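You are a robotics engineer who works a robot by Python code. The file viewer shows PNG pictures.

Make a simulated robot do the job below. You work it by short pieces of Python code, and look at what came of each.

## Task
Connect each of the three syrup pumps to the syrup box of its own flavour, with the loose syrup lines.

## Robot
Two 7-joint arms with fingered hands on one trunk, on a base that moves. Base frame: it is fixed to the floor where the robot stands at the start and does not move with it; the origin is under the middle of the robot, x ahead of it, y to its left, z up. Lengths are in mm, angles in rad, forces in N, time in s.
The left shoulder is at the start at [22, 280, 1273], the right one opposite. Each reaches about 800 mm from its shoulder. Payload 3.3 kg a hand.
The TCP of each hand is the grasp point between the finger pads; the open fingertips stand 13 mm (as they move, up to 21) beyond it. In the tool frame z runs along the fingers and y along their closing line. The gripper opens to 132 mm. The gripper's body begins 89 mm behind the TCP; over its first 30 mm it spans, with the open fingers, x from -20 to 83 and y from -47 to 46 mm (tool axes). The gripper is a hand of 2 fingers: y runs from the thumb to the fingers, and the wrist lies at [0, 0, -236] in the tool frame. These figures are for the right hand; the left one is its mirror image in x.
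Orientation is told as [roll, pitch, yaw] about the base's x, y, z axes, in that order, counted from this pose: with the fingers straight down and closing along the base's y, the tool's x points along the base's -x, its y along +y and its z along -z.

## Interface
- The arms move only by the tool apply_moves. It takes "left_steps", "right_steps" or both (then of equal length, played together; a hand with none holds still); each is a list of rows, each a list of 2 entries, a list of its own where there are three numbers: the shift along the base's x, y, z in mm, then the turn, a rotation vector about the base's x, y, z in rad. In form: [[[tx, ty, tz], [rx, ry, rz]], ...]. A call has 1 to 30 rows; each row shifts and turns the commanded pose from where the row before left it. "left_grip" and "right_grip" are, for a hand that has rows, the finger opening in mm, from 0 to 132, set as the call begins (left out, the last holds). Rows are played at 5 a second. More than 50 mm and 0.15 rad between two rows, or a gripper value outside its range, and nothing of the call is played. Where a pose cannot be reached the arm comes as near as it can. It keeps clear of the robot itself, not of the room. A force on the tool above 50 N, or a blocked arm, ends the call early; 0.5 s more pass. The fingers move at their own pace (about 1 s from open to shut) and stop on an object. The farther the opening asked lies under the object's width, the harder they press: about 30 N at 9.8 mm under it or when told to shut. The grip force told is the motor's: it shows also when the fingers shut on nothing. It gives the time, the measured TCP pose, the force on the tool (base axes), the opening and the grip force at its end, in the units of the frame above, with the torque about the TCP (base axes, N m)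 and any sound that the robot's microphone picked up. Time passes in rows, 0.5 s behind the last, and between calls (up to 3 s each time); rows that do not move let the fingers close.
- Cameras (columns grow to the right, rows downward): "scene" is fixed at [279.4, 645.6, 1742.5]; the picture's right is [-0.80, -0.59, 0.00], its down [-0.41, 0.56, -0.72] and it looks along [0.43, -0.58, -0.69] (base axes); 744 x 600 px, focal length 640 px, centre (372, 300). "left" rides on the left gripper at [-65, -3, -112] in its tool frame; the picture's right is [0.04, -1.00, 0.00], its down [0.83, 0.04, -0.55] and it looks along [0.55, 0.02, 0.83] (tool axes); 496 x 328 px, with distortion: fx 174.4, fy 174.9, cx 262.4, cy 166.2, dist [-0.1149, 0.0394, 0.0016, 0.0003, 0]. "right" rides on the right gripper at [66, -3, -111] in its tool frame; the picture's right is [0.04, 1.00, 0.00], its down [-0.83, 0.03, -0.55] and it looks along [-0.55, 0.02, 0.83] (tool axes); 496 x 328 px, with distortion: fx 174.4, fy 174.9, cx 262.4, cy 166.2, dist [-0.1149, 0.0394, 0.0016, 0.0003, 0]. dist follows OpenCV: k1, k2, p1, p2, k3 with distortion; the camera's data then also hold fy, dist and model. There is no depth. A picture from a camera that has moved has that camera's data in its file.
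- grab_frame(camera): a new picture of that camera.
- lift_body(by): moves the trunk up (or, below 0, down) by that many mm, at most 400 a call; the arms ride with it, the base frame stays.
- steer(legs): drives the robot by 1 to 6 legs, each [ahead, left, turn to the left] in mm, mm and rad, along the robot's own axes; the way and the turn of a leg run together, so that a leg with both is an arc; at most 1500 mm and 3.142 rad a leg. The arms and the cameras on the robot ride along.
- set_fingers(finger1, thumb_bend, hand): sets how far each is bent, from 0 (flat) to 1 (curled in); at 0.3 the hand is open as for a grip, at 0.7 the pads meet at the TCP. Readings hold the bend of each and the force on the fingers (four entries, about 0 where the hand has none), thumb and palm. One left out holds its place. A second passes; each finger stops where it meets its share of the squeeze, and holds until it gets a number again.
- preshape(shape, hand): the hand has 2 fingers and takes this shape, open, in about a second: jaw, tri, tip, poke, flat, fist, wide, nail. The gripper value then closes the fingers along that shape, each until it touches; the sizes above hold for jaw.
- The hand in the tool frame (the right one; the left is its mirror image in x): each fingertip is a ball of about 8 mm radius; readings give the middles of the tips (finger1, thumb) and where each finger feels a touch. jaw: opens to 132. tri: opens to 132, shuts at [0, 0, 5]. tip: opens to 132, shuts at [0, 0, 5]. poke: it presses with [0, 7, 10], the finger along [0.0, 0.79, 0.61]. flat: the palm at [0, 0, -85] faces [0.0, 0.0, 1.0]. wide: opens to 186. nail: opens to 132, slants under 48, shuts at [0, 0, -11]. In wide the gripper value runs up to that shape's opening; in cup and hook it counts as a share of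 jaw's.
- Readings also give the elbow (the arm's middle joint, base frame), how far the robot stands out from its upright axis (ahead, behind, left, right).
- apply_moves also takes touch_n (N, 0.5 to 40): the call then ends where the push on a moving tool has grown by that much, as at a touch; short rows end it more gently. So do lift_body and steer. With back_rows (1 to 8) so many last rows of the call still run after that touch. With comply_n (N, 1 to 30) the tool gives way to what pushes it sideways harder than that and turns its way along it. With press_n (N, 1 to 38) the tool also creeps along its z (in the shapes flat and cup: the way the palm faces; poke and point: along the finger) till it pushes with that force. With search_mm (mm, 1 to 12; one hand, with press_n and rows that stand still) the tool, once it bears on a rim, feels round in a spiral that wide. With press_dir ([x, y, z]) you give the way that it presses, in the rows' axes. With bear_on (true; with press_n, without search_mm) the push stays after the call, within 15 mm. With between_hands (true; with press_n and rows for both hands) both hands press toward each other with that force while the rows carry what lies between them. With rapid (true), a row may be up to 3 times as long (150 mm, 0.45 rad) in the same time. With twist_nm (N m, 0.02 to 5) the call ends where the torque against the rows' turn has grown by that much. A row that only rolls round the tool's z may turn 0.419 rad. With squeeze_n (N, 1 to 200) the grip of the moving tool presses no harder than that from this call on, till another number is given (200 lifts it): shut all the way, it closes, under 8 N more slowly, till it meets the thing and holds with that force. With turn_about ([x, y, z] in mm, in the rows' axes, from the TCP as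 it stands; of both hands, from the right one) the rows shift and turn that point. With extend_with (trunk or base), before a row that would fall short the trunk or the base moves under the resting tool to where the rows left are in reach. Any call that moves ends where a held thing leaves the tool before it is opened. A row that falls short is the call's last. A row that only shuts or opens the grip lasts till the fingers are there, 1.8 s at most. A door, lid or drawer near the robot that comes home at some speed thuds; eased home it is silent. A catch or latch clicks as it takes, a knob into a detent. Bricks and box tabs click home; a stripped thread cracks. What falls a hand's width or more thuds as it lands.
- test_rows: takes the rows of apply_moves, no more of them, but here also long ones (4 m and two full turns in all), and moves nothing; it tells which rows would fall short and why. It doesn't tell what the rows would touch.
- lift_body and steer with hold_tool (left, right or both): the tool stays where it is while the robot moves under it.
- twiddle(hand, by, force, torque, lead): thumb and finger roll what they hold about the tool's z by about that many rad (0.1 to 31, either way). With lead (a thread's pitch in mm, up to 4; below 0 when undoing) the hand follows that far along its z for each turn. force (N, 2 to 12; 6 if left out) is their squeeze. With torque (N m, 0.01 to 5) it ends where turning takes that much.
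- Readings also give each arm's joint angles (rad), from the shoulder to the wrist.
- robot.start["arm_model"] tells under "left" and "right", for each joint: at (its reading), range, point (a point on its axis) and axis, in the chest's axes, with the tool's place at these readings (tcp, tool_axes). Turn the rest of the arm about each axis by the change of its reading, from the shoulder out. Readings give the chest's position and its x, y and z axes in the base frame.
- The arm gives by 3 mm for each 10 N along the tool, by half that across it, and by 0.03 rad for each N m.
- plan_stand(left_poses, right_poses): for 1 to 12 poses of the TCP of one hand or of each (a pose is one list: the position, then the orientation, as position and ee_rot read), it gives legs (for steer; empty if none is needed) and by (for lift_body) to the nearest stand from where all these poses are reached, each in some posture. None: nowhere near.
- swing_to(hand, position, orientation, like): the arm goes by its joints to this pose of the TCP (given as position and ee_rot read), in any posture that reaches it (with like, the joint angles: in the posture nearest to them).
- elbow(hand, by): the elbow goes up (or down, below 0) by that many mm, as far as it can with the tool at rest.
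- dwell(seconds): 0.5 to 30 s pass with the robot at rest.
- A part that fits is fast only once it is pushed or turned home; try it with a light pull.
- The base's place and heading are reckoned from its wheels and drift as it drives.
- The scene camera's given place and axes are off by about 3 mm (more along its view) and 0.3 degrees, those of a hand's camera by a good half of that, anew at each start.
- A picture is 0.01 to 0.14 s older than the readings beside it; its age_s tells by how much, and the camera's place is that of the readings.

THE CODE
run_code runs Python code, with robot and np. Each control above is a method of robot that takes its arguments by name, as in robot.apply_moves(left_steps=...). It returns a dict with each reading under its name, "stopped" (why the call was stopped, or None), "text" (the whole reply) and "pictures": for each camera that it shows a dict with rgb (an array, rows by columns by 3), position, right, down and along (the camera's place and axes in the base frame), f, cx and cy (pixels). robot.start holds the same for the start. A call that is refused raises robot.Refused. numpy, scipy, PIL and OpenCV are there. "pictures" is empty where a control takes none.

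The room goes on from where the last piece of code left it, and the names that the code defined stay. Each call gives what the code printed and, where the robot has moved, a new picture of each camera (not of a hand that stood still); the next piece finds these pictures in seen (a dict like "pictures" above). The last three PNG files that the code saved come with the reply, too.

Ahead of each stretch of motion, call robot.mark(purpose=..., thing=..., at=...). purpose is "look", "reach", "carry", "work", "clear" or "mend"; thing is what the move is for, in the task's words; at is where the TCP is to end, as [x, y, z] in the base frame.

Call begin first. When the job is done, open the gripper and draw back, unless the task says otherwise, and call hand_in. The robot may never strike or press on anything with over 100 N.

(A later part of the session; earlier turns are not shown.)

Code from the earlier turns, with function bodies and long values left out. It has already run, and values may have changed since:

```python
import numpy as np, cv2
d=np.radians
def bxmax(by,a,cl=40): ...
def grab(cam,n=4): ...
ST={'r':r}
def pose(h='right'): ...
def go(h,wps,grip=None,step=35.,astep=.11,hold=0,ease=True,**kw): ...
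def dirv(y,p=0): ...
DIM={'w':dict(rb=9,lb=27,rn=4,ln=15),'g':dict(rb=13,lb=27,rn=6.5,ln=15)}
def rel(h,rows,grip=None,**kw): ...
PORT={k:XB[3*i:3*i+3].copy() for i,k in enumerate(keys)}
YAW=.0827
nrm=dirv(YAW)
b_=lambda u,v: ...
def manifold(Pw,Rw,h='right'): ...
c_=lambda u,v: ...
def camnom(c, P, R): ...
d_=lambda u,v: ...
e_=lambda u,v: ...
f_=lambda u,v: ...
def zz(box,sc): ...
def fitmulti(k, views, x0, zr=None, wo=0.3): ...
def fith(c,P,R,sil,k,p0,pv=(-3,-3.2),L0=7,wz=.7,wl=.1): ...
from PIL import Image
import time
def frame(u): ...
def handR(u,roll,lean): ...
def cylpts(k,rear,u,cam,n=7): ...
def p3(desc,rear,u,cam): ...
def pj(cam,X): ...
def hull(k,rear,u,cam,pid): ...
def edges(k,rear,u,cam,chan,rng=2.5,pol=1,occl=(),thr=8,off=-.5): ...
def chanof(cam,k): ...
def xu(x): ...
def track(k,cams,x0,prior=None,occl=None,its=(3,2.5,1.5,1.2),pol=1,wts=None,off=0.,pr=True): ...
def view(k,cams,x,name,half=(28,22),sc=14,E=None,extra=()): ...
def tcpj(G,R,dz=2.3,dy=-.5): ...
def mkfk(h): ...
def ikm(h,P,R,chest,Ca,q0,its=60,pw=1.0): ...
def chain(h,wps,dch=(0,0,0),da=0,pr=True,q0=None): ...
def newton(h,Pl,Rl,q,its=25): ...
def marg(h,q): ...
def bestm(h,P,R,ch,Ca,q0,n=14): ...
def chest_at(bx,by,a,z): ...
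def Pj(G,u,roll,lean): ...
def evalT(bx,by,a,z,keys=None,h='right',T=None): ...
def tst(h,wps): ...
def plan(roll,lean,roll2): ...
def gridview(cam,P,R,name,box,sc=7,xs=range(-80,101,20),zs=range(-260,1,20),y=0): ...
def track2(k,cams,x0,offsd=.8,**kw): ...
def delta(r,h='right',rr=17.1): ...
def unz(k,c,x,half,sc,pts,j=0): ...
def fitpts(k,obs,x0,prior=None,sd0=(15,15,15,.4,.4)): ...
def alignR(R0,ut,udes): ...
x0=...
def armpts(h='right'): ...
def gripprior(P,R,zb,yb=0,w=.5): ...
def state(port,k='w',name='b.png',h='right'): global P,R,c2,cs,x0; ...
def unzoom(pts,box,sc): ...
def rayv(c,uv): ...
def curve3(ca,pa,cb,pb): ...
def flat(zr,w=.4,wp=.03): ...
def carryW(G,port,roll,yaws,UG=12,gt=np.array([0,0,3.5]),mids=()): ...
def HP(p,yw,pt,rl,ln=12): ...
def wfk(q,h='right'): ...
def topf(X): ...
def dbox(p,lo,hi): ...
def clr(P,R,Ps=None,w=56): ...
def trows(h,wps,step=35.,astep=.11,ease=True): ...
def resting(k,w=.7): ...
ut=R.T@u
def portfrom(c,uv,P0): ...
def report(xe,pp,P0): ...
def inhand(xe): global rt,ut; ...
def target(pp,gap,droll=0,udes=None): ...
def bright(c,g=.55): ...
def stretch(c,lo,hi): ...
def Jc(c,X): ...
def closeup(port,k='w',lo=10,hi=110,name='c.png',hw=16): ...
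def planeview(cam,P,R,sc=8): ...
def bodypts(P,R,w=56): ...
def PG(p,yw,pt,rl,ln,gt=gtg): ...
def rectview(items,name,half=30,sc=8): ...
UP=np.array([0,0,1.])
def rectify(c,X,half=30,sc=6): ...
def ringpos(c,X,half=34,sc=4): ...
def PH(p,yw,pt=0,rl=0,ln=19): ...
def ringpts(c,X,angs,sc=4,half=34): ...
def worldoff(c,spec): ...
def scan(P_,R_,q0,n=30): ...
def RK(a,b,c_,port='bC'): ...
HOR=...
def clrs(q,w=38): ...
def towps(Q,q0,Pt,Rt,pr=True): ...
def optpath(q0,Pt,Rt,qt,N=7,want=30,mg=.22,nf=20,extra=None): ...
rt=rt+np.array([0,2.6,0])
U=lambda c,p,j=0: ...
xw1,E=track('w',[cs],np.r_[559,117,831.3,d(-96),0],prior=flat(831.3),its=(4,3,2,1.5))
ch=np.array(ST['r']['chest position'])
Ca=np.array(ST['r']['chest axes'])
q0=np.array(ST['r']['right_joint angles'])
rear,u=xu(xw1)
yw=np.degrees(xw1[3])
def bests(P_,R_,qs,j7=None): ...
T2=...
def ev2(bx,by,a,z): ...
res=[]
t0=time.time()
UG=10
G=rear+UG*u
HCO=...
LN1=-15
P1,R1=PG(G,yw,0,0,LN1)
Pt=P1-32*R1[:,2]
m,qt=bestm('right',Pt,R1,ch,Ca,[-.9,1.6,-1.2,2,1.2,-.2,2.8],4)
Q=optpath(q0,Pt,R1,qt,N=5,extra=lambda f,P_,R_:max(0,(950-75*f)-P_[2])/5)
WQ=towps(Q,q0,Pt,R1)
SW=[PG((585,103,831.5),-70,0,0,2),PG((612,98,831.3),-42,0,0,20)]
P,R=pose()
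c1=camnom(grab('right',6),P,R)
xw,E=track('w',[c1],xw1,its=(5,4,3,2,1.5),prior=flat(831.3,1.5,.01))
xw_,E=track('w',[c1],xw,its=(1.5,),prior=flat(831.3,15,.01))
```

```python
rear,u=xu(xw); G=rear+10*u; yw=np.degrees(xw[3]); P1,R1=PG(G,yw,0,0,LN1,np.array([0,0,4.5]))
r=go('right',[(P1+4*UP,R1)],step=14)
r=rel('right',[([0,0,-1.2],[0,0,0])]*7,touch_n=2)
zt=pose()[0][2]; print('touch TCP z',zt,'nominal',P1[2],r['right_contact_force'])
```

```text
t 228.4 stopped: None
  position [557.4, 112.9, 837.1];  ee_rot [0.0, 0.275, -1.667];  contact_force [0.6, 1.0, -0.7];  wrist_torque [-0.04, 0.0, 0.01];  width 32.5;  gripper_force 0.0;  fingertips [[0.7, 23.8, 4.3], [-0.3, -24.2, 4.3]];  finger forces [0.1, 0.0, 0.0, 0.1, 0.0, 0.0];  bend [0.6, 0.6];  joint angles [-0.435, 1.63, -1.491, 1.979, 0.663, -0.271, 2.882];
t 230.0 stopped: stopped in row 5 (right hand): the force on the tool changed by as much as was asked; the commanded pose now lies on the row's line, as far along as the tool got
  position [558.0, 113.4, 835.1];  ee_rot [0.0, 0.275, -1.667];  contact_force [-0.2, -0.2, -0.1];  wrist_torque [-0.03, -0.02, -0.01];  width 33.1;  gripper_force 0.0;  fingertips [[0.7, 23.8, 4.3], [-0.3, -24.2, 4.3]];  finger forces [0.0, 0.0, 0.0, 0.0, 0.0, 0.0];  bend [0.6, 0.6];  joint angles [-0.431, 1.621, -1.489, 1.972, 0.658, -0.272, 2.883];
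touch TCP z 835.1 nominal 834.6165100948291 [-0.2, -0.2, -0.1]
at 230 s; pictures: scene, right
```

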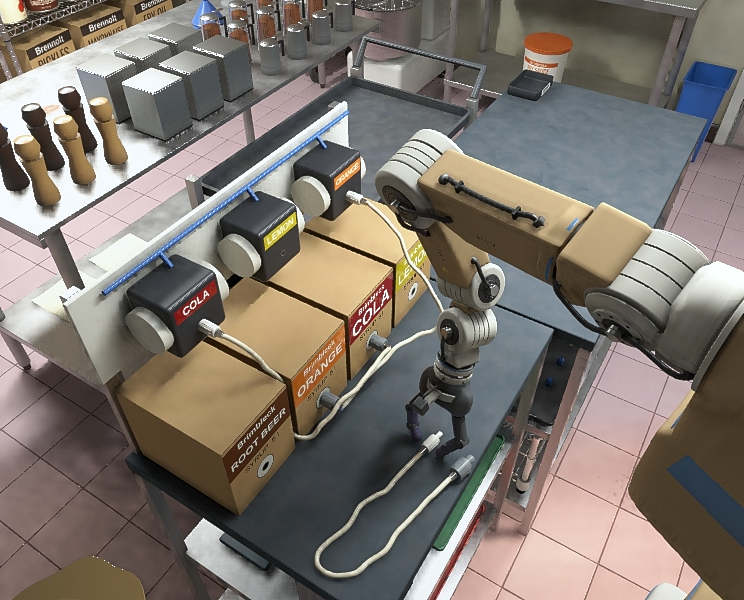

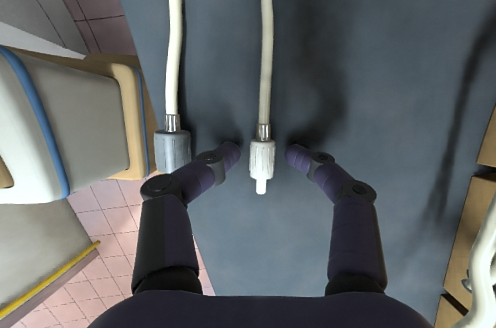

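```python
P,R=pose(); c3=camnom(grab('right',6),P,R)
x3,E=track('w',[c3],xw,its=(3,2,1.5),prior=flat(830.8,3,.01)); inhand(x3); gt=rt-ut*rt[0]/ut[0]; print(gt,np.linalg.norm(gt-rt),ut)
r=rel('right',[([0,0,0],[0,0,0])]*2,grip=0,squeeze_n=7); state(PORT['pL'])
```

```text
rear [558.4 124.6 829.1] yaw,pitch [-95.6  -0.2] sd [0.12 0.35 0.78] [0.28 0.58] n [38] rms 0.33
[ 0.   -0.72  6.31] 9.493365756997594 [-0.96 -0.   -0.27]
t 232.2 stopped: None
  position [558.0, 113.5, 835.0];  ee_rot [0.0, 0.275, -1.667];  contact_force [0.1, 0.1, 0.9];  wrist_torque [0.0, -0.02, 0.02];  width 14.2;  gripper_force 6.8;  fingertips [[-0.5, 14.3, 4.6], [-0.5, -14.5, 4.5]];  touch [[0.0, 8.3, 5.9], [-0.1, -8.9, 5.4]];  finger forces [6.5, 0.1, 0.1, 0.0, 6.8, 0.0];  bend [0.66, 0.65];  joint angles [-0.431, 1.621, -1.489, 1.972, 0.656, -0.272, 2.883];
nose rel [-313.9   13.9 -249.3] force [0.1 0.1 0.9] delta (array([2.9, 2.2]), array([1.1, 1. ]))
at 232 s; pictures: scene, right, b.png
```

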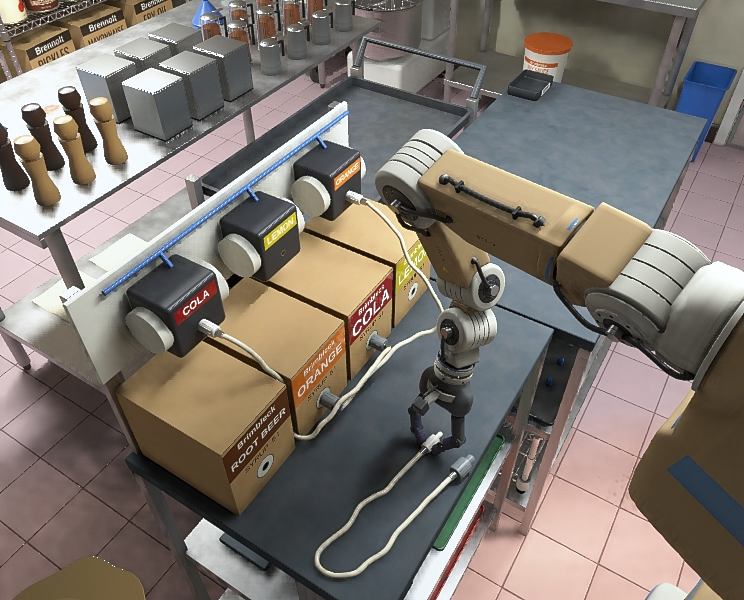

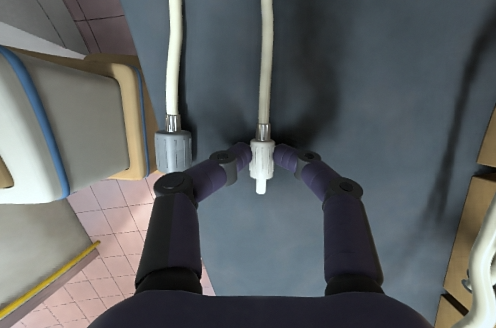

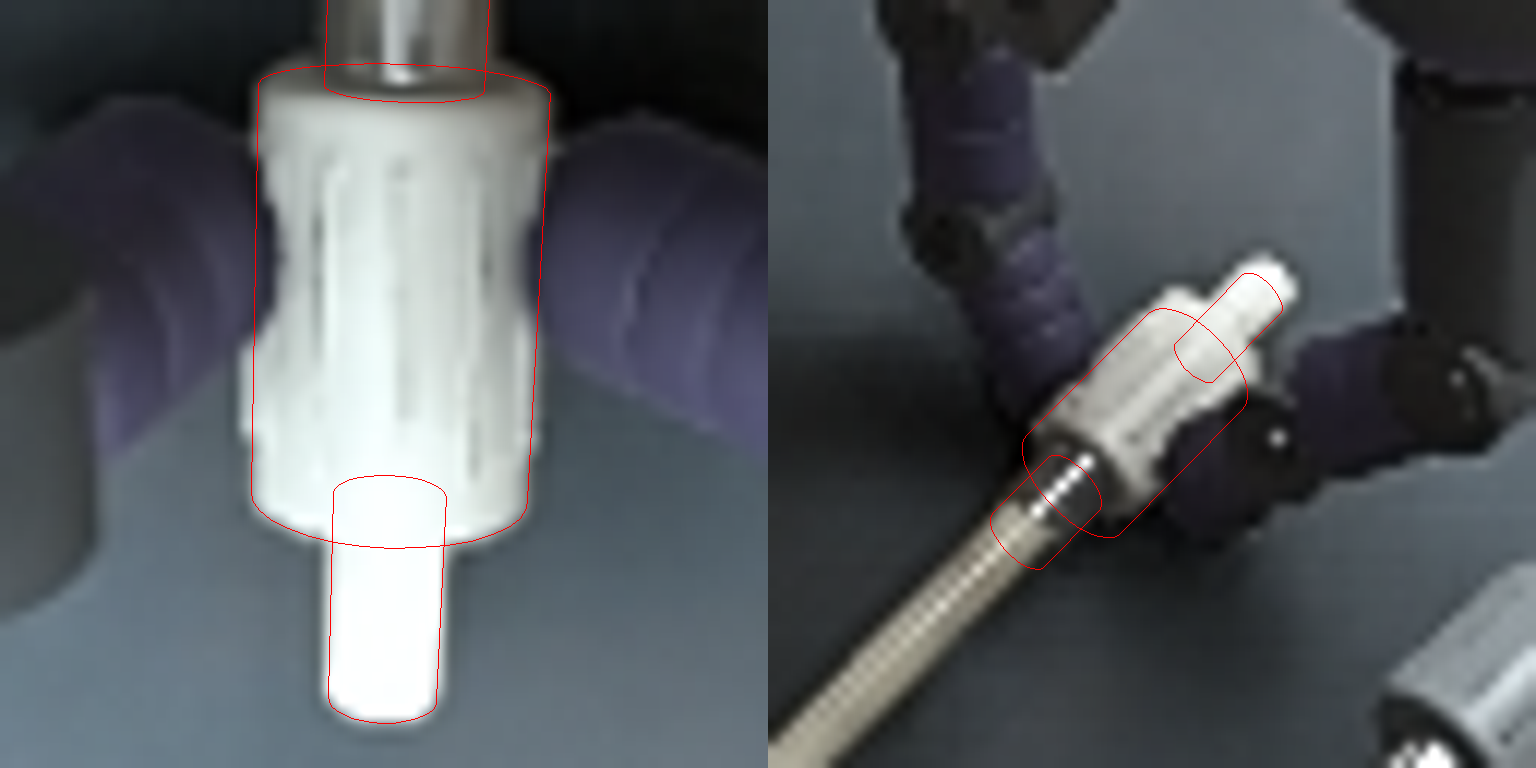

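```python
g0=np.array([0,0,4.55]); zb=(P+R@g0)[2]
SW=[PG((578,107,zb-1.2),-73,0,0,0,g0),PG((600,102,zb-3.0),-44,0,0,20,g0)]
t=trows('right',SW,14,.09); print(t)
if 'every row' in t:
    robot.mark(purpose='carry',thing='white plug of the lemon line',at=SW[-1][0].tolist())
    r=go('right',SW,step=14,astep=.09,hold=1)
    P,R=pose(); xs=np.r_[P+R@g0-11*dirv(d(-44)),d(-44),0]; inhand(xs); state(PORT['pL'])
```

```text
every row is in reach
t 235.3 stopped: None
  position [599.3, 103.4, 834.6];  ee_rot [0.001, -0.352, -0.767];  contact_force [-1.3, 1.2, 4.9];  wrist_torque [0.0, 0.04, -0.04];  width 14.7;  gripper_force 6.9;  fingertips [[-0.5, 14.3, 4.6], [-0.5, -14.5, 4.5]];  touch [[2.4, 10.3, 7.6], [1.4, -10.0, 6.0]];  finger forces [11.5, 0.0, 0.0, 0.0, 8.7, 0.1];  bend [0.67, 0.65];  joint angles [-0.188, 1.553, -0.979, 2.016, -0.754, -0.653, 2.534];
nose rel [-245.9    6.2 -247.8] force [-1.2  1.3  4.9] delta (array([7.2, 4.1]), array([6.9, 5.1]))
at 236 s; pictures: scene, right, b.png
```

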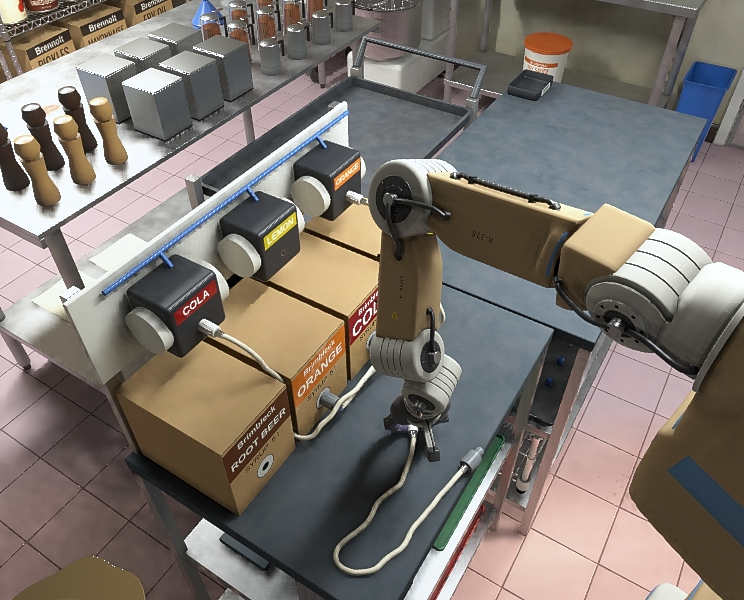

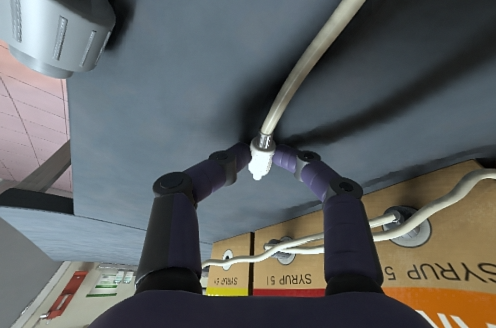

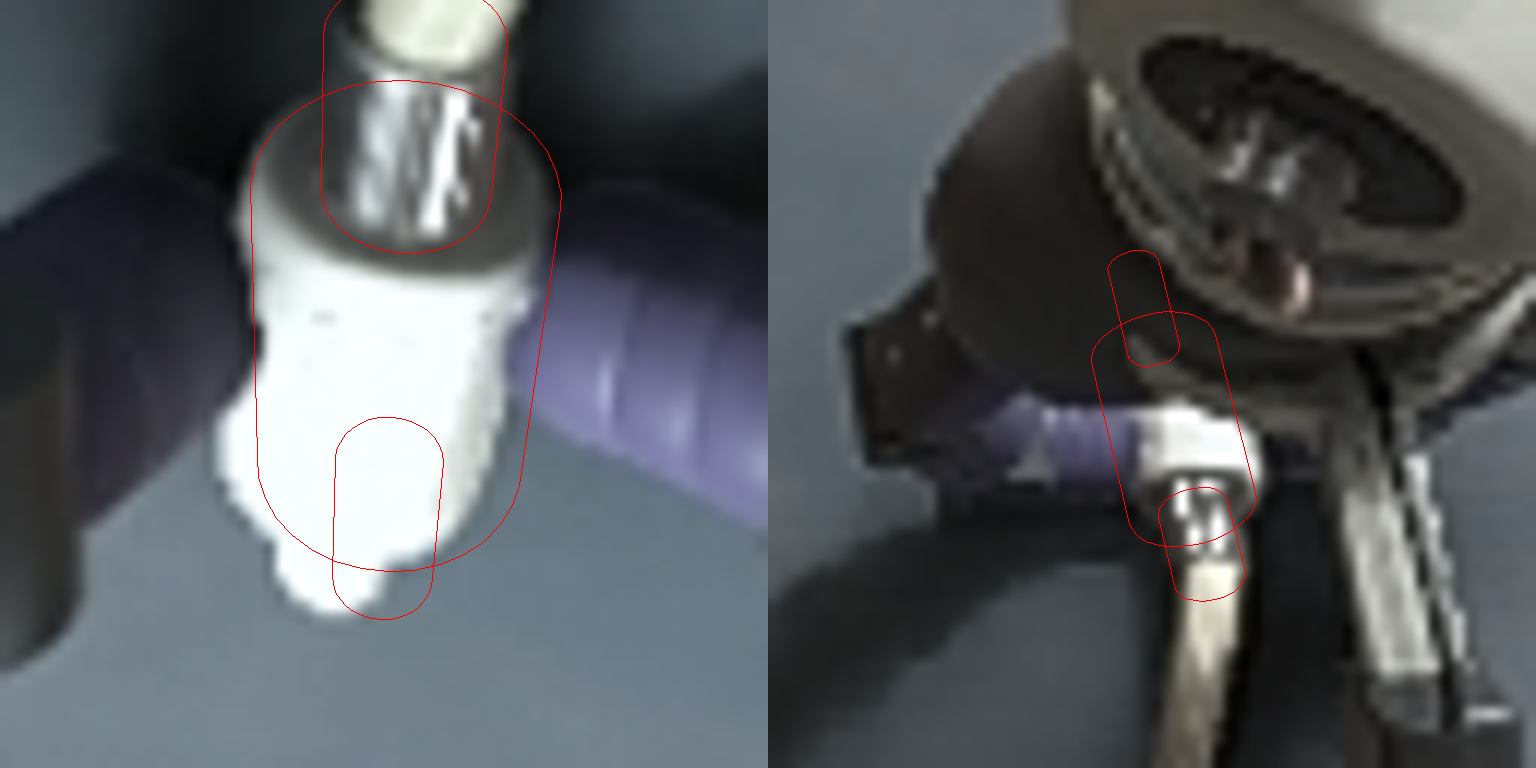

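```python
r=rel('right',[([0,0,0],[0,0,0])]*3,grip=0,squeeze_n=26)
r=rel('right',[([0,0,4],[0,0,0]),([0,0,6],[0,0,0]),([0,0,0],[0,0,0])]); state(PORT['pL'])
```

```text
t 239.1 stopped: None
  position [600.4, 102.7, 834.8];  ee_rot [0.001, -0.354, -0.768];  contact_force [-0.4, -0.2, 5.7];  wrist_torque [0.01, 0.02, -0.02];  width 15.0;  gripper_force 26.1;  fingertips [[-0.2, 13.0, 4.1], [0.0, -14.1, 2.8]];  touch [[1.0, 9.7, 4.9], [0.0, -8.9, 3.4]];  finger forces [23.7, 0.1, 0.0, 0.0, 24.6, 0.0];  bend [0.67, 0.65];  joint angles [-0.187, 1.55, -0.977, 2.014, -0.759, -0.654, 2.536];
t 239.9 stopped: None
  position [598.2, 101.6, 841.9];  ee_rot [0.003, -0.35, -0.771];  contact_force [0.0, 1.0, -1.0];  wrist_torque [-0.01, 0.05, -0.02];  width 14.0;  gripper_force 11.6;  fingertips [[-0.1, 12.8, 5.2], [-0.3, -14.7, 3.6]];  touch [[1.1, 8.2, 5.6], [-0.6, -8.4, 4.9]];  finger forces [11.7, 0.0, 0.1, 0.0, 11.9, 0.0];  bend [0.67, 0.66];  joint angles [-0.19, 1.58, -0.981, 2.047, -0.756, -0.653, 2.557];
nose rel [-247.2    4.4 -240.6] force [ 0.1  1.  -1. ] delta (array([1.2, 2.8]), array([ 3.5, -0.6]))
at 241 s; pictures: scene, right, b.png
```

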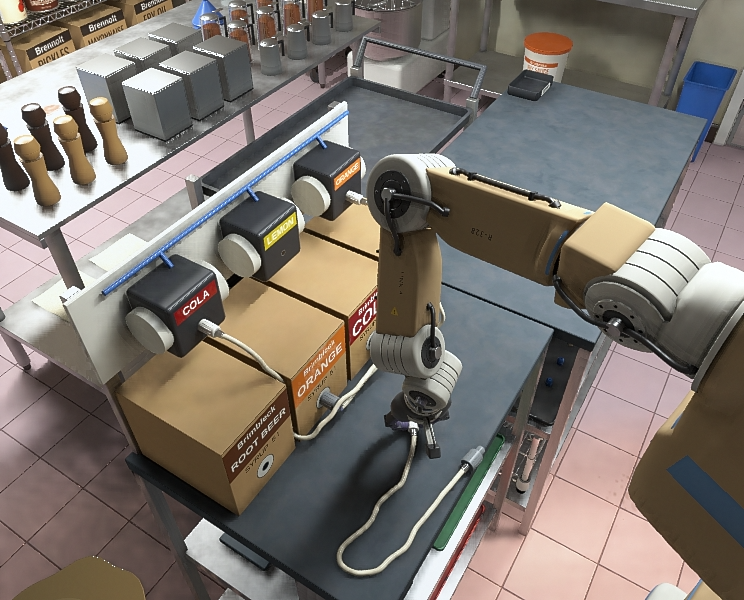

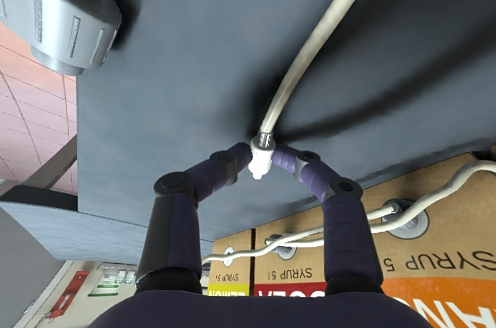

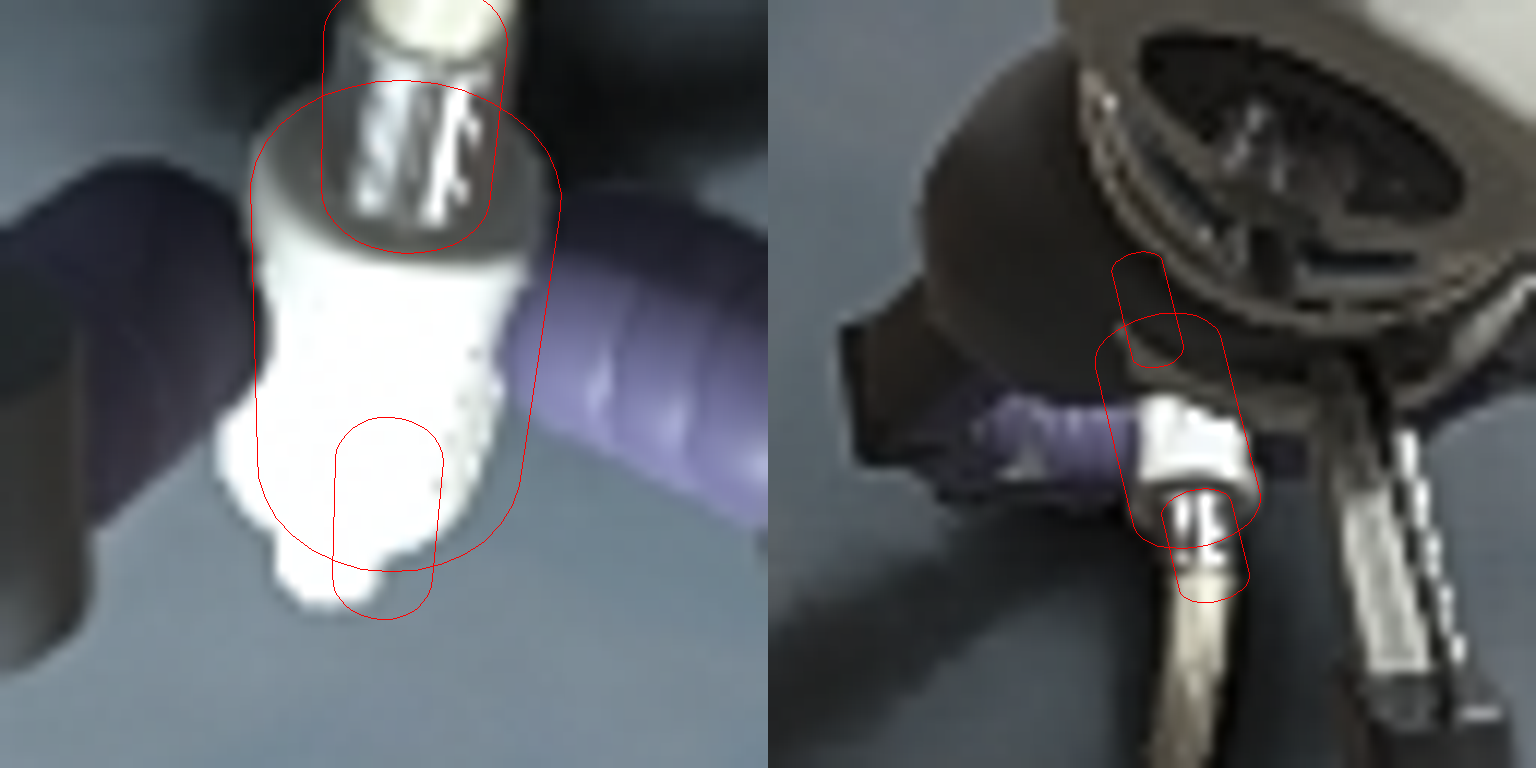

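```python
ca=camnom(grab('right',2),P,R); T=[]
for i in range(3):
    r=robot.dwell(seconds=.5); ST['r']=r; T.append(r.get('right_touch')); print(r['time'],r['right_fingertips'],r.get('right_touch'),r['right_finger forces'],r['right_gripper_force'],r['right_width'],delta(r,rr=13.8))
cb=camnom(grab('right',4),P,R)
view('w',[ca,cb],x0,'b.png',half=(32,32),sc=12)
```

```text
243.7 [[0.5, 10.4, 3.8], [-0.2, -11.3, 3.0]] [[2.8, 5.7, 9.1], [1.1, -6.8, 8.3]] [2.4, 0.1, 0.1, 0.0, 5.1, 0.0] 4.9 10.8 (array([ 9.8, 10.3]), array([4.3, 2.5]))
244.2 [[0.5, 10.4, 3.8], [-0.2, -11.3, 3.0]] [[2.8, 4.9, 9.1], [1.1, -6.6, 7.7]] [2.6, 0.1, 0.0, 0.0, 5.3, 0.0] 5.1 10.8 (array([9.2, 9.6]), array([4. , 2.6]))
244.7 [[0.5, 10.4, 3.8], [-0.2, -11.3, 3.0]] [[3.1, 5.4, 8.7], [1.0, -6.8, 8.8]] [2.5, 0.0, 0.0, 0.0, 5.1, 0.0] 5.3 10.8 (array([ 9.1, 10.8]), array([4.8, 2.2]))
at 245 s; pictures: scene, right, b.png
```

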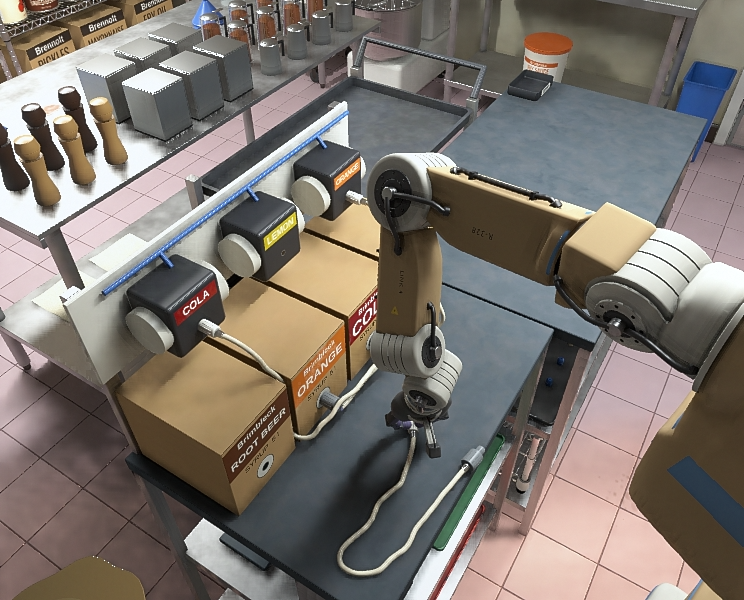

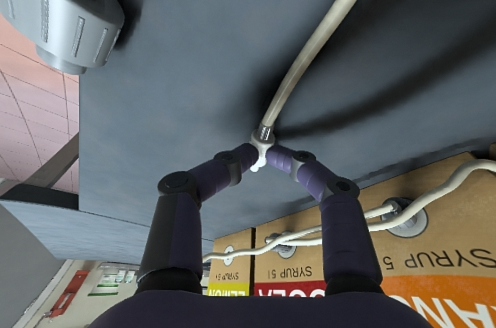

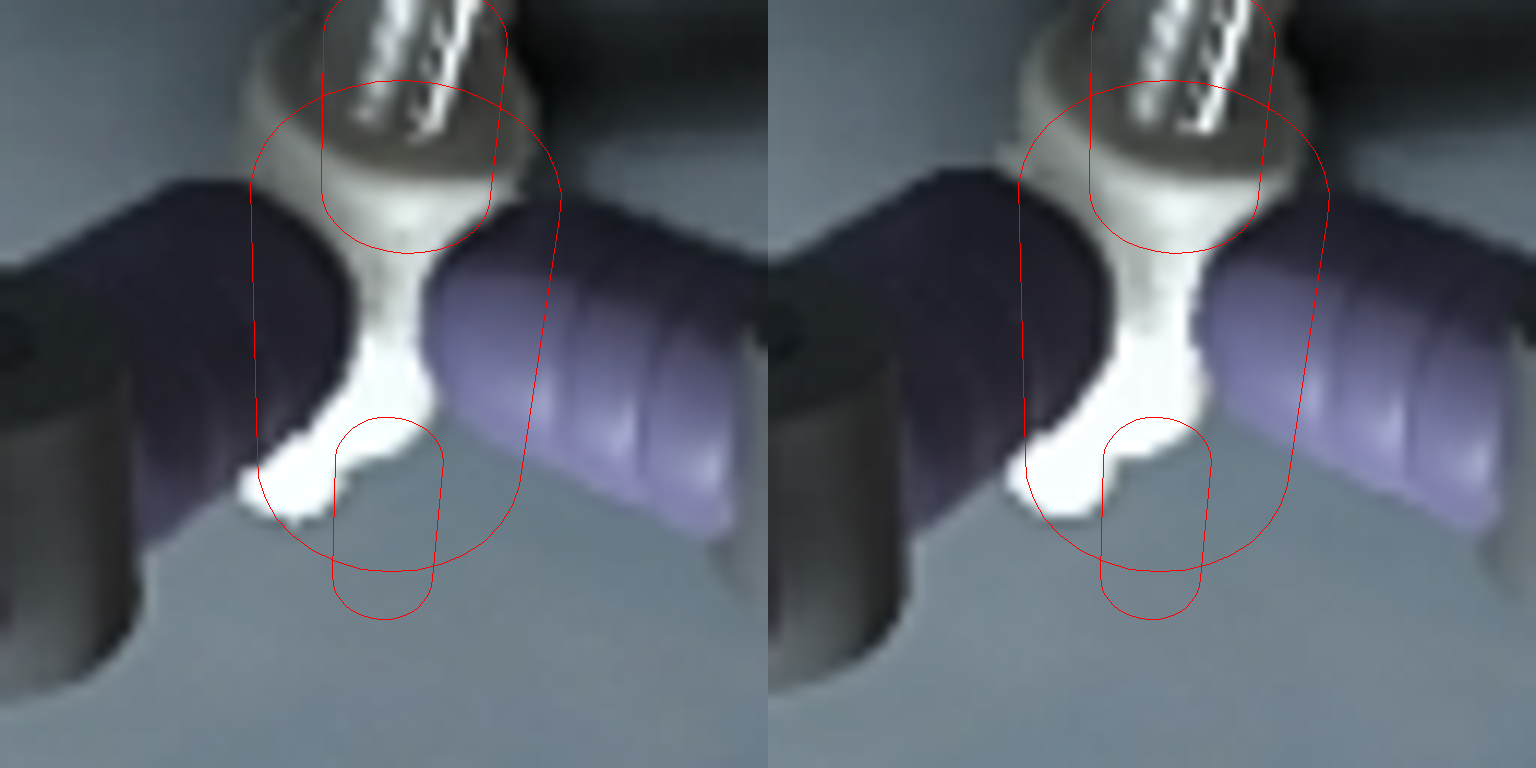

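```python
import inspect
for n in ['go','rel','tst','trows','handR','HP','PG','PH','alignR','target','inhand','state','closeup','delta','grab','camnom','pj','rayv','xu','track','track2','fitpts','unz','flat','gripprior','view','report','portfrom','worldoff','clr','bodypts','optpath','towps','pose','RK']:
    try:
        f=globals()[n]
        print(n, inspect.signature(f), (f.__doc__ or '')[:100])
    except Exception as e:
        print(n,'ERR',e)
print(pose())
print(ST['r'].keys() if isinstance(ST['r'],dict) else type(ST['r']))
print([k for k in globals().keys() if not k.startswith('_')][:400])
```

```text
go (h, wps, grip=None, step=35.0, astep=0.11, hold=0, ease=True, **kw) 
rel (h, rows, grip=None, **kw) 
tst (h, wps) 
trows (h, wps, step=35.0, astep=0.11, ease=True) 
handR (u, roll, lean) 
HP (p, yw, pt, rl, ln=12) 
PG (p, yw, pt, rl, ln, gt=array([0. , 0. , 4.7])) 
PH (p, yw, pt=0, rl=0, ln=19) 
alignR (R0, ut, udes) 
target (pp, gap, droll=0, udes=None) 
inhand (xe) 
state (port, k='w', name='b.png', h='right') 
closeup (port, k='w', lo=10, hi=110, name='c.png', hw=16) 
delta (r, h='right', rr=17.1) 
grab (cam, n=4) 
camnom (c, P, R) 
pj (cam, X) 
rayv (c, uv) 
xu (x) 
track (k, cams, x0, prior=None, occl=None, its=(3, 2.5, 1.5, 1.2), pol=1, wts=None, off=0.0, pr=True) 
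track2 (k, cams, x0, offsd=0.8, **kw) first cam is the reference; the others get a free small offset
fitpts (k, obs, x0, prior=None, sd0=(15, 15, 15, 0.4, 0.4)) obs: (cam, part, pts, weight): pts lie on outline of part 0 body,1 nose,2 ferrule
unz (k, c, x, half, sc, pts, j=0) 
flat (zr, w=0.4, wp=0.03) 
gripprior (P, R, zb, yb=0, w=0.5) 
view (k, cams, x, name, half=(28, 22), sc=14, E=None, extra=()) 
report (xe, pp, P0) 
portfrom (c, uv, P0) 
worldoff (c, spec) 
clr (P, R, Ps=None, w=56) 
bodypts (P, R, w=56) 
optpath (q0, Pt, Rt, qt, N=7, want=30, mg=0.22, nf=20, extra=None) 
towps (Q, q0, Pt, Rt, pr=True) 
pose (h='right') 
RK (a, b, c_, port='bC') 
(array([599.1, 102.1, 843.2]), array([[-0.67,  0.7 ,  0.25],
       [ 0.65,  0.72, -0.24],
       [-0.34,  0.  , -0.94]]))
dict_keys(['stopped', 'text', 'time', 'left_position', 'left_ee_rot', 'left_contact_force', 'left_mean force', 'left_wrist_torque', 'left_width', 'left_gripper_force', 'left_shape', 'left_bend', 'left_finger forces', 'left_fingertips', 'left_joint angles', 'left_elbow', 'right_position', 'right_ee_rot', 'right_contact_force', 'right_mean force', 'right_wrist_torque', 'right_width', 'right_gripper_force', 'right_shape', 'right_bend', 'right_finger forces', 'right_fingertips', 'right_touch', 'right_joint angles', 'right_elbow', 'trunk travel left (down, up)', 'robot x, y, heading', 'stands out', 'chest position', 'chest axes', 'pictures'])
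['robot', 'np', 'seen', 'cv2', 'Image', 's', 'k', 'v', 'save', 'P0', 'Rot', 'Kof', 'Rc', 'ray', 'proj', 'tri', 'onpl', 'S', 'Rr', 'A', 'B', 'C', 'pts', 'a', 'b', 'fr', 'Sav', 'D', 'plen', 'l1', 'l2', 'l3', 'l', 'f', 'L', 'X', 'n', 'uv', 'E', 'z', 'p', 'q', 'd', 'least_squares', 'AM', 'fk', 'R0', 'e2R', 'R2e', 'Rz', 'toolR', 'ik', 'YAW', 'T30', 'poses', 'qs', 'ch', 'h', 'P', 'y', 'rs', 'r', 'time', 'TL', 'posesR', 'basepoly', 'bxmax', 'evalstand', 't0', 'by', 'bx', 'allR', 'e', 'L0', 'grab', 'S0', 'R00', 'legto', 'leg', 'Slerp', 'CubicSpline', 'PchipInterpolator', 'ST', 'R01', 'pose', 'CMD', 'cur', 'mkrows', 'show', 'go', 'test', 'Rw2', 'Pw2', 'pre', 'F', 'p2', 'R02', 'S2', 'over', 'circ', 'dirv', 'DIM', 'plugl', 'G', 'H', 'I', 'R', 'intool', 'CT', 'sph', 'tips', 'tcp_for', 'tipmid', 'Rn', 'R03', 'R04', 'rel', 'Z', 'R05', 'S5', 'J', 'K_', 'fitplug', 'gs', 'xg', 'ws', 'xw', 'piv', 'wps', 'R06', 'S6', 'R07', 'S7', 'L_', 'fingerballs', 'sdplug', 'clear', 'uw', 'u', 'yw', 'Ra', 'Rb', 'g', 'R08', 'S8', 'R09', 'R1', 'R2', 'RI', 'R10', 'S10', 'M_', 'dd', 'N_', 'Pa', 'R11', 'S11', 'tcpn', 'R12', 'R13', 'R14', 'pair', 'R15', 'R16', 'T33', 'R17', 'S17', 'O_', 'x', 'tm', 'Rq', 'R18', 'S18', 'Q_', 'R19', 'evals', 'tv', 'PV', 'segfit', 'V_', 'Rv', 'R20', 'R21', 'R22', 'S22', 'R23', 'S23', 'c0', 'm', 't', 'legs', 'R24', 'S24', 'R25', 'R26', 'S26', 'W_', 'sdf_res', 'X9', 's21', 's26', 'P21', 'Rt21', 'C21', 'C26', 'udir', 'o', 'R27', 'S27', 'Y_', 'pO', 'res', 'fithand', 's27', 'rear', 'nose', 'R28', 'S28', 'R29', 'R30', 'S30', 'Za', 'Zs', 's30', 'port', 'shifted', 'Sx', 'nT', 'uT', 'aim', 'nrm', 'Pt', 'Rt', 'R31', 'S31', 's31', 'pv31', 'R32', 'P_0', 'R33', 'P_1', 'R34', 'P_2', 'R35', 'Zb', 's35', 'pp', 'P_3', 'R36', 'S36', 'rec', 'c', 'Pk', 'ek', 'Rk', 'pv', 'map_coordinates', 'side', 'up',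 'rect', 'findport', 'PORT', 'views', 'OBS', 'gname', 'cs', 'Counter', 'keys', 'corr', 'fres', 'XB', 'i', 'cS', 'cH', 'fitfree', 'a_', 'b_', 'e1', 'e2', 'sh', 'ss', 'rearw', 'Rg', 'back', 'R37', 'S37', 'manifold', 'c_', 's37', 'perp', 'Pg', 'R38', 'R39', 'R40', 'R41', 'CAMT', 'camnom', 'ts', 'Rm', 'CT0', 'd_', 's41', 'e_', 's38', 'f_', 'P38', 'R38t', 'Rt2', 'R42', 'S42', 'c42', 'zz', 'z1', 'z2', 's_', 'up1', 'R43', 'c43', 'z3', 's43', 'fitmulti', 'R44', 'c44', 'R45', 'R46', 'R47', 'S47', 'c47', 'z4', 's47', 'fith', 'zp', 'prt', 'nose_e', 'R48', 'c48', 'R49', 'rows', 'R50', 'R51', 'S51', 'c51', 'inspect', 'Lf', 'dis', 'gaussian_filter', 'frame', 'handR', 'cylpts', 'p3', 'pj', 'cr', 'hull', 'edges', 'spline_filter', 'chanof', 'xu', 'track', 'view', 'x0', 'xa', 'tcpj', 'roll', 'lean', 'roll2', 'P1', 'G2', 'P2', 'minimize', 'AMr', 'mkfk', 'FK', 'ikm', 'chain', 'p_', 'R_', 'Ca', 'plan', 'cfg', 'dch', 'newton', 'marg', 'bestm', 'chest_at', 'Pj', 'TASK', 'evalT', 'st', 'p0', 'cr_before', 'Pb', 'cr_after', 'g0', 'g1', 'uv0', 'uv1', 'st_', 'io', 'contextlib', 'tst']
at 245 s; pictures: none, as the robot has not moved
```

```python
c2=grab('right'); cs=grab('scene')
P,R=pose()
print(ST['r']['text'][-1500:])
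Image.fromarray(np.clip(c2['rgb'],0,255).astype(np.uint8)).resize((1488,984),Image.BICUBIC).save('a.png')
Image.fromarray(np.clip(cs['rgb'],0,255).astype(np.uint8)).resize((1488,1200),Image.BICUBIC).save('b.png')
print(DIM)
print(x0)
```

```text
time: 244.7
left_position: [-127.8, 519.2, 1315.4]
left_ee_rot: [0.0, 0.003, 1.422]
left_contact_force: [0.0, 1.0, 0.2]
left_mean force: [0.15, 0.31, 0.4]
left_wrist_torque: [-0.02, 0.01, 0.0]
left_width: 131.9
left_gripper_force: 0.0
left_shape: jaw
left_bend: [0.3, 0.3]
left_finger forces: [0.0, 0.0, 0.0, 0.0, 0.1, 0.1]
left_fingertips: [[0.2, 74.4, 4.5], [-0.1, -75.1, 5.4]]
left_joint angles: [2.709, 0.323, -2.164, 1.637, -1.463, 1.031, -2.108]
left_elbow: [-276.7, 355.7, 1575.2]
right_position: [599.1, 102.1, 843.2]
right_ee_rot: [0.001, -0.351, -0.77]
right_contact_force: [-0.5, -0.8, 5.0]
right_mean force: [-0.91, -0.27, 5.52]
right_wrist_torque: [-0.02, 0.01, -0.01]
right_width: 10.8
right_gripper_force: 5.3
right_shape: jaw
right_bend: [0.69, 0.67]
right_finger forces: [2.5, 0.0, 0.0, 0.0, 5.1, 0.0]
right_fingertips: [[0.5, 10.4, 3.8], [-0.2, -11.3, 3.0]]
right_touch: [[3.1, 5.4, 8.7], [1.0, -6.8, 8.8]]
right_joint angles: [-0.188, 1.583, -0.981, 2.049, -0.757, -0.649, 2.557]
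right_elbow: [616.9, 97.2, 1303.3]
trunk travel left (down, up): [-607.0, 154.0]
robot x, y, heading: [47.3, 147.2, 1.424]
stands out: [430.0, 295.0, 420.0, 634.0]
chest position: [48.6, 153.5, 1324.3]
chest axes: [[0.1474, 0.9891, -0.0063], [-0.9891, 0.1474, 0.0009], [0.0018, 0.0061, 1.0]]
{'w': {'rb': np.float64(9.139432042159937), 'lb': np.float64(27.095212397042946), 'rn': np.float64(3.7258669395678874), 'ln': np.float64(14.867668679616795)}, 'g': {'rb': 12.6, 'lb': 27, 'rn': 6.7, 'ln': 15}}
[591.44 108.19 837.65  -0.77  -0.  ]
at 245 s; pictures: a.png, b.png
```

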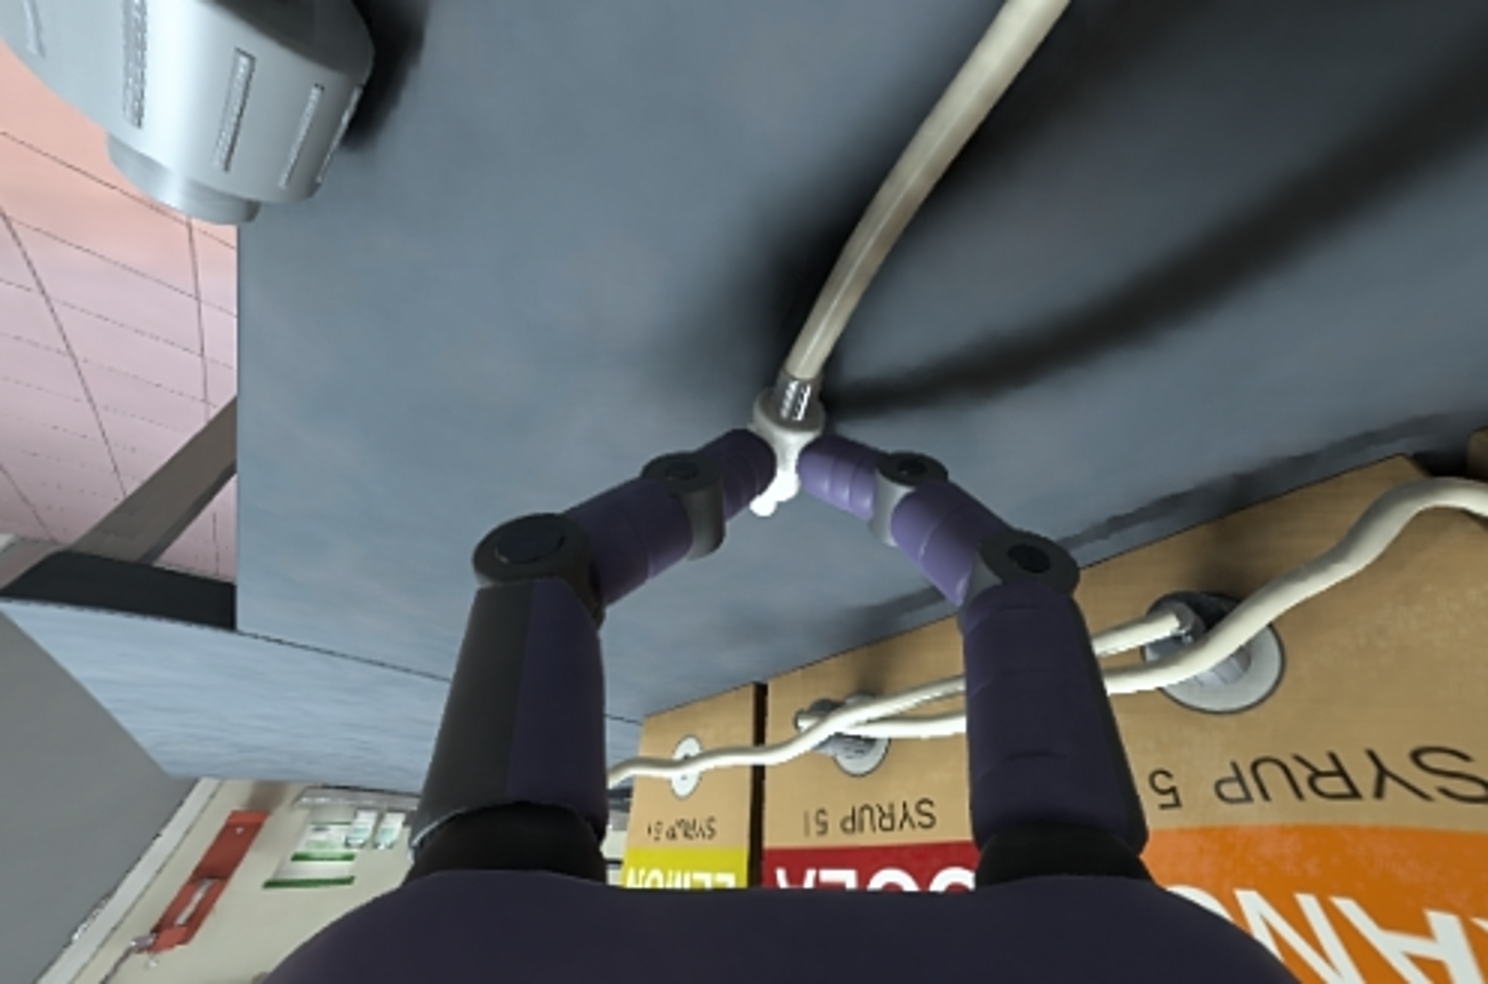

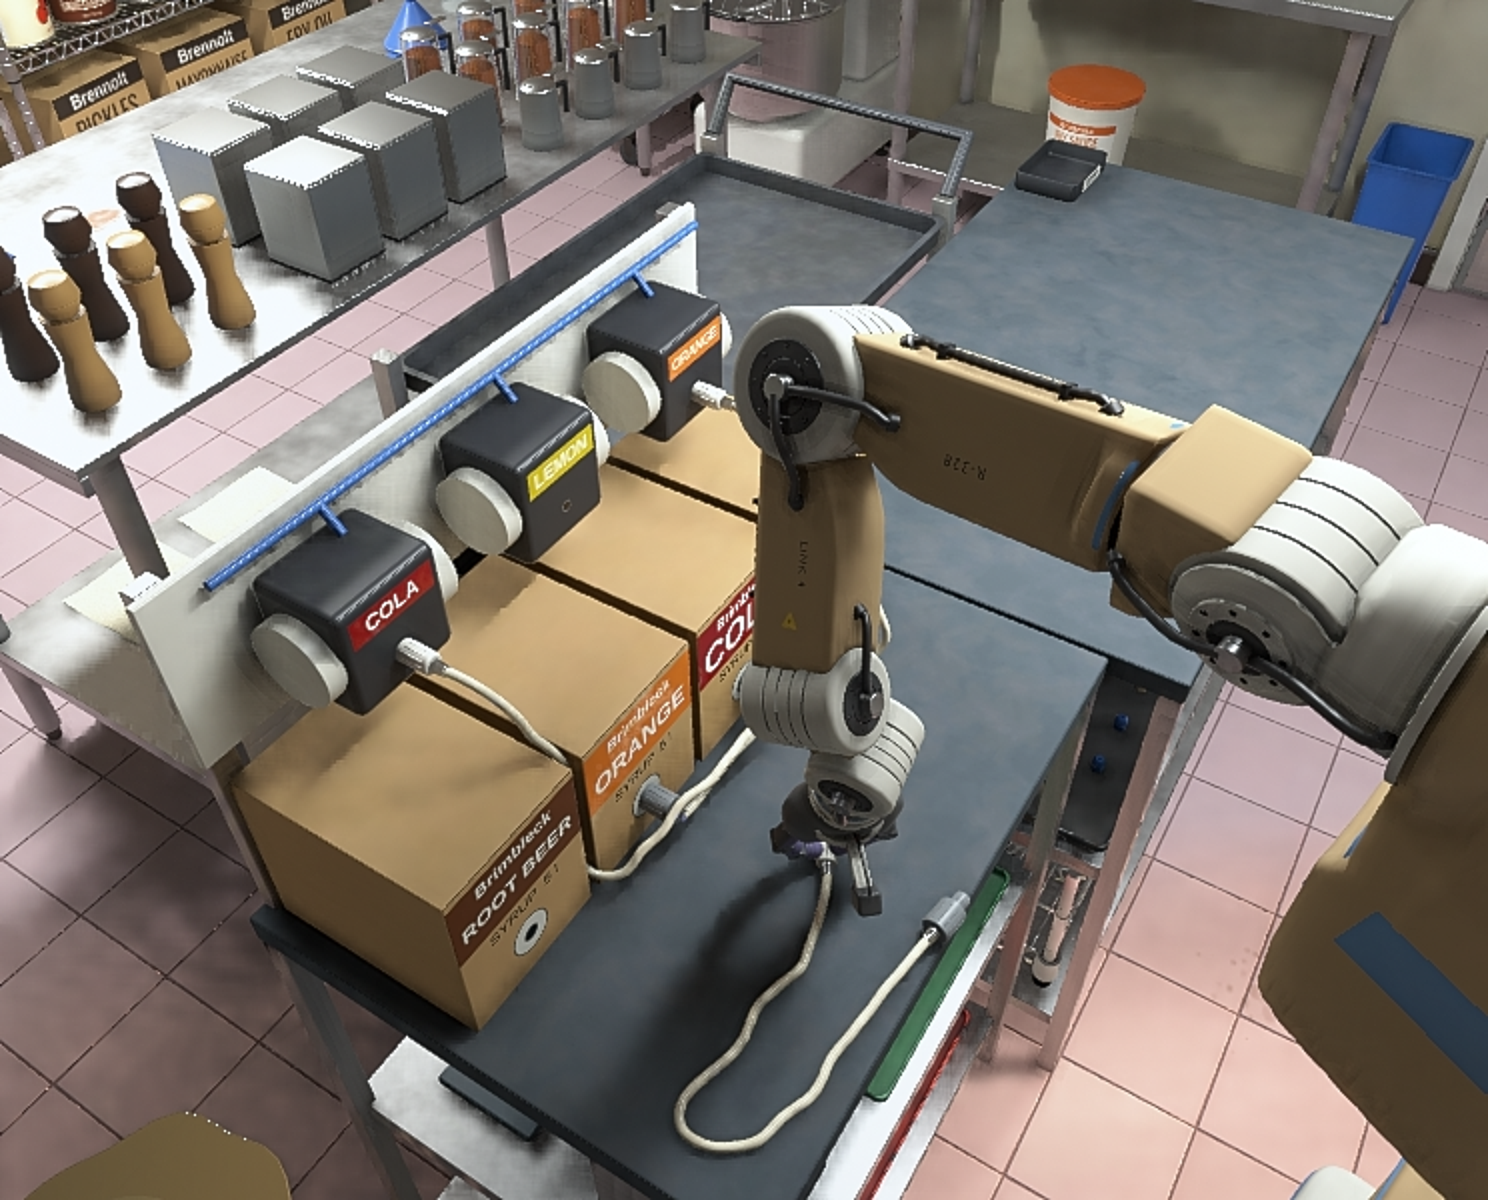

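```python
rs_=[]
for k_,v_ in list(globals().items()):
    if isinstance(v_,dict) and 'right_fingertips' in v_ and 'time' in v_:
        rs_.append((v_['time'],k_,v_))
rs_.sort(key=lambda t:t[0])
last=None
for t_,k_,v_ in rs_:
    if t_==last: continue
    last=t_
    if v_['right_width']<45:
        print(t_,k_,v_['right_shape'],'P',v_['right_position'],'w',v_['right_width'],'gf',v_['right_gripper_force'],'tips',v_['right_fingertips'],'touch',v_.get('right_touch'),'ff',[x for x in v_['right_finger forces'] if x>0.3],'F',v_['right_contact_force'],v_['stopped'])
```

```text
244.7 r jaw P [599.1, 102.1, 843.2] w 10.8 gf 5.3 tips [[0.5, 10.4, 3.8], [-0.2, -11.3, 3.0]] touch [[3.1, 5.4, 8.7], [1.0, -6.8, 8.8]] ff [2.5, 5.1] F [-0.5, -0.8, 5.0] None
at 245 s; pictures: none, as the robot has not moved
```

```python
import re
from PIL import ImageDraw
ks=['R%02d'%i for i in range(3,52) if 'R%02d'%i in globals() and isinstance(globals()['R%02d'%i],dict) and 'rgb' in globals()['R%02d'%i]]
print(ks)
def sheet(ks,name,cols=5,box=(215,110,315,200),sc=3.6):
    w=int((box[2]-box[0])*sc); h=int((box[3]-box[1])*sc)
    rows_=(len(ks)+cols-1)//cols
    im=Image.new('RGB',(w*cols,h*rows_))
    for i,k_ in enumerate(ks):
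        c=globals()[k_]
        t=Image.fromarray(np.clip(c['rgb'],0,255).astype(np.uint8)).crop(box).resize((w,h),Image.BICUBIC)
        ImageDraw.Draw(t).text((4,4),k_+' z%.0f'%c['position'][2],fill=(255,255,0))
        im.paste(t,((i%cols)*w,(i//cols)*h))
    im.save(name)
sheet(ks[:20],'a.png'); sheet(ks[20:40],'b.png'); sheet(ks[40:],'c.png')
```

```text
['R03', 'R04', 'R05', 'R06', 'R07', 'R08', 'R09', 'R10', 'R11', 'R12', 'R13', 'R14', 'R15', 'R16', 'R17', 'R18', 'R19', 'R20', 'R21', 'R22', 'R23', 'R24', 'R25', 'R26', 'R27', 'R28', 'R29', 'R30', 'R31', 'R32', 'R33', 'R34', 'R35', 'R36', 'R37', 'R38', 'R39', 'R40', 'R41', 'R42', 'R43', 'R44', 'R45', 'R46', 'R47', 'R48', 'R49', 'R50', 'R51']
at 245 s; pictures: a.png, b.png, c.png
```

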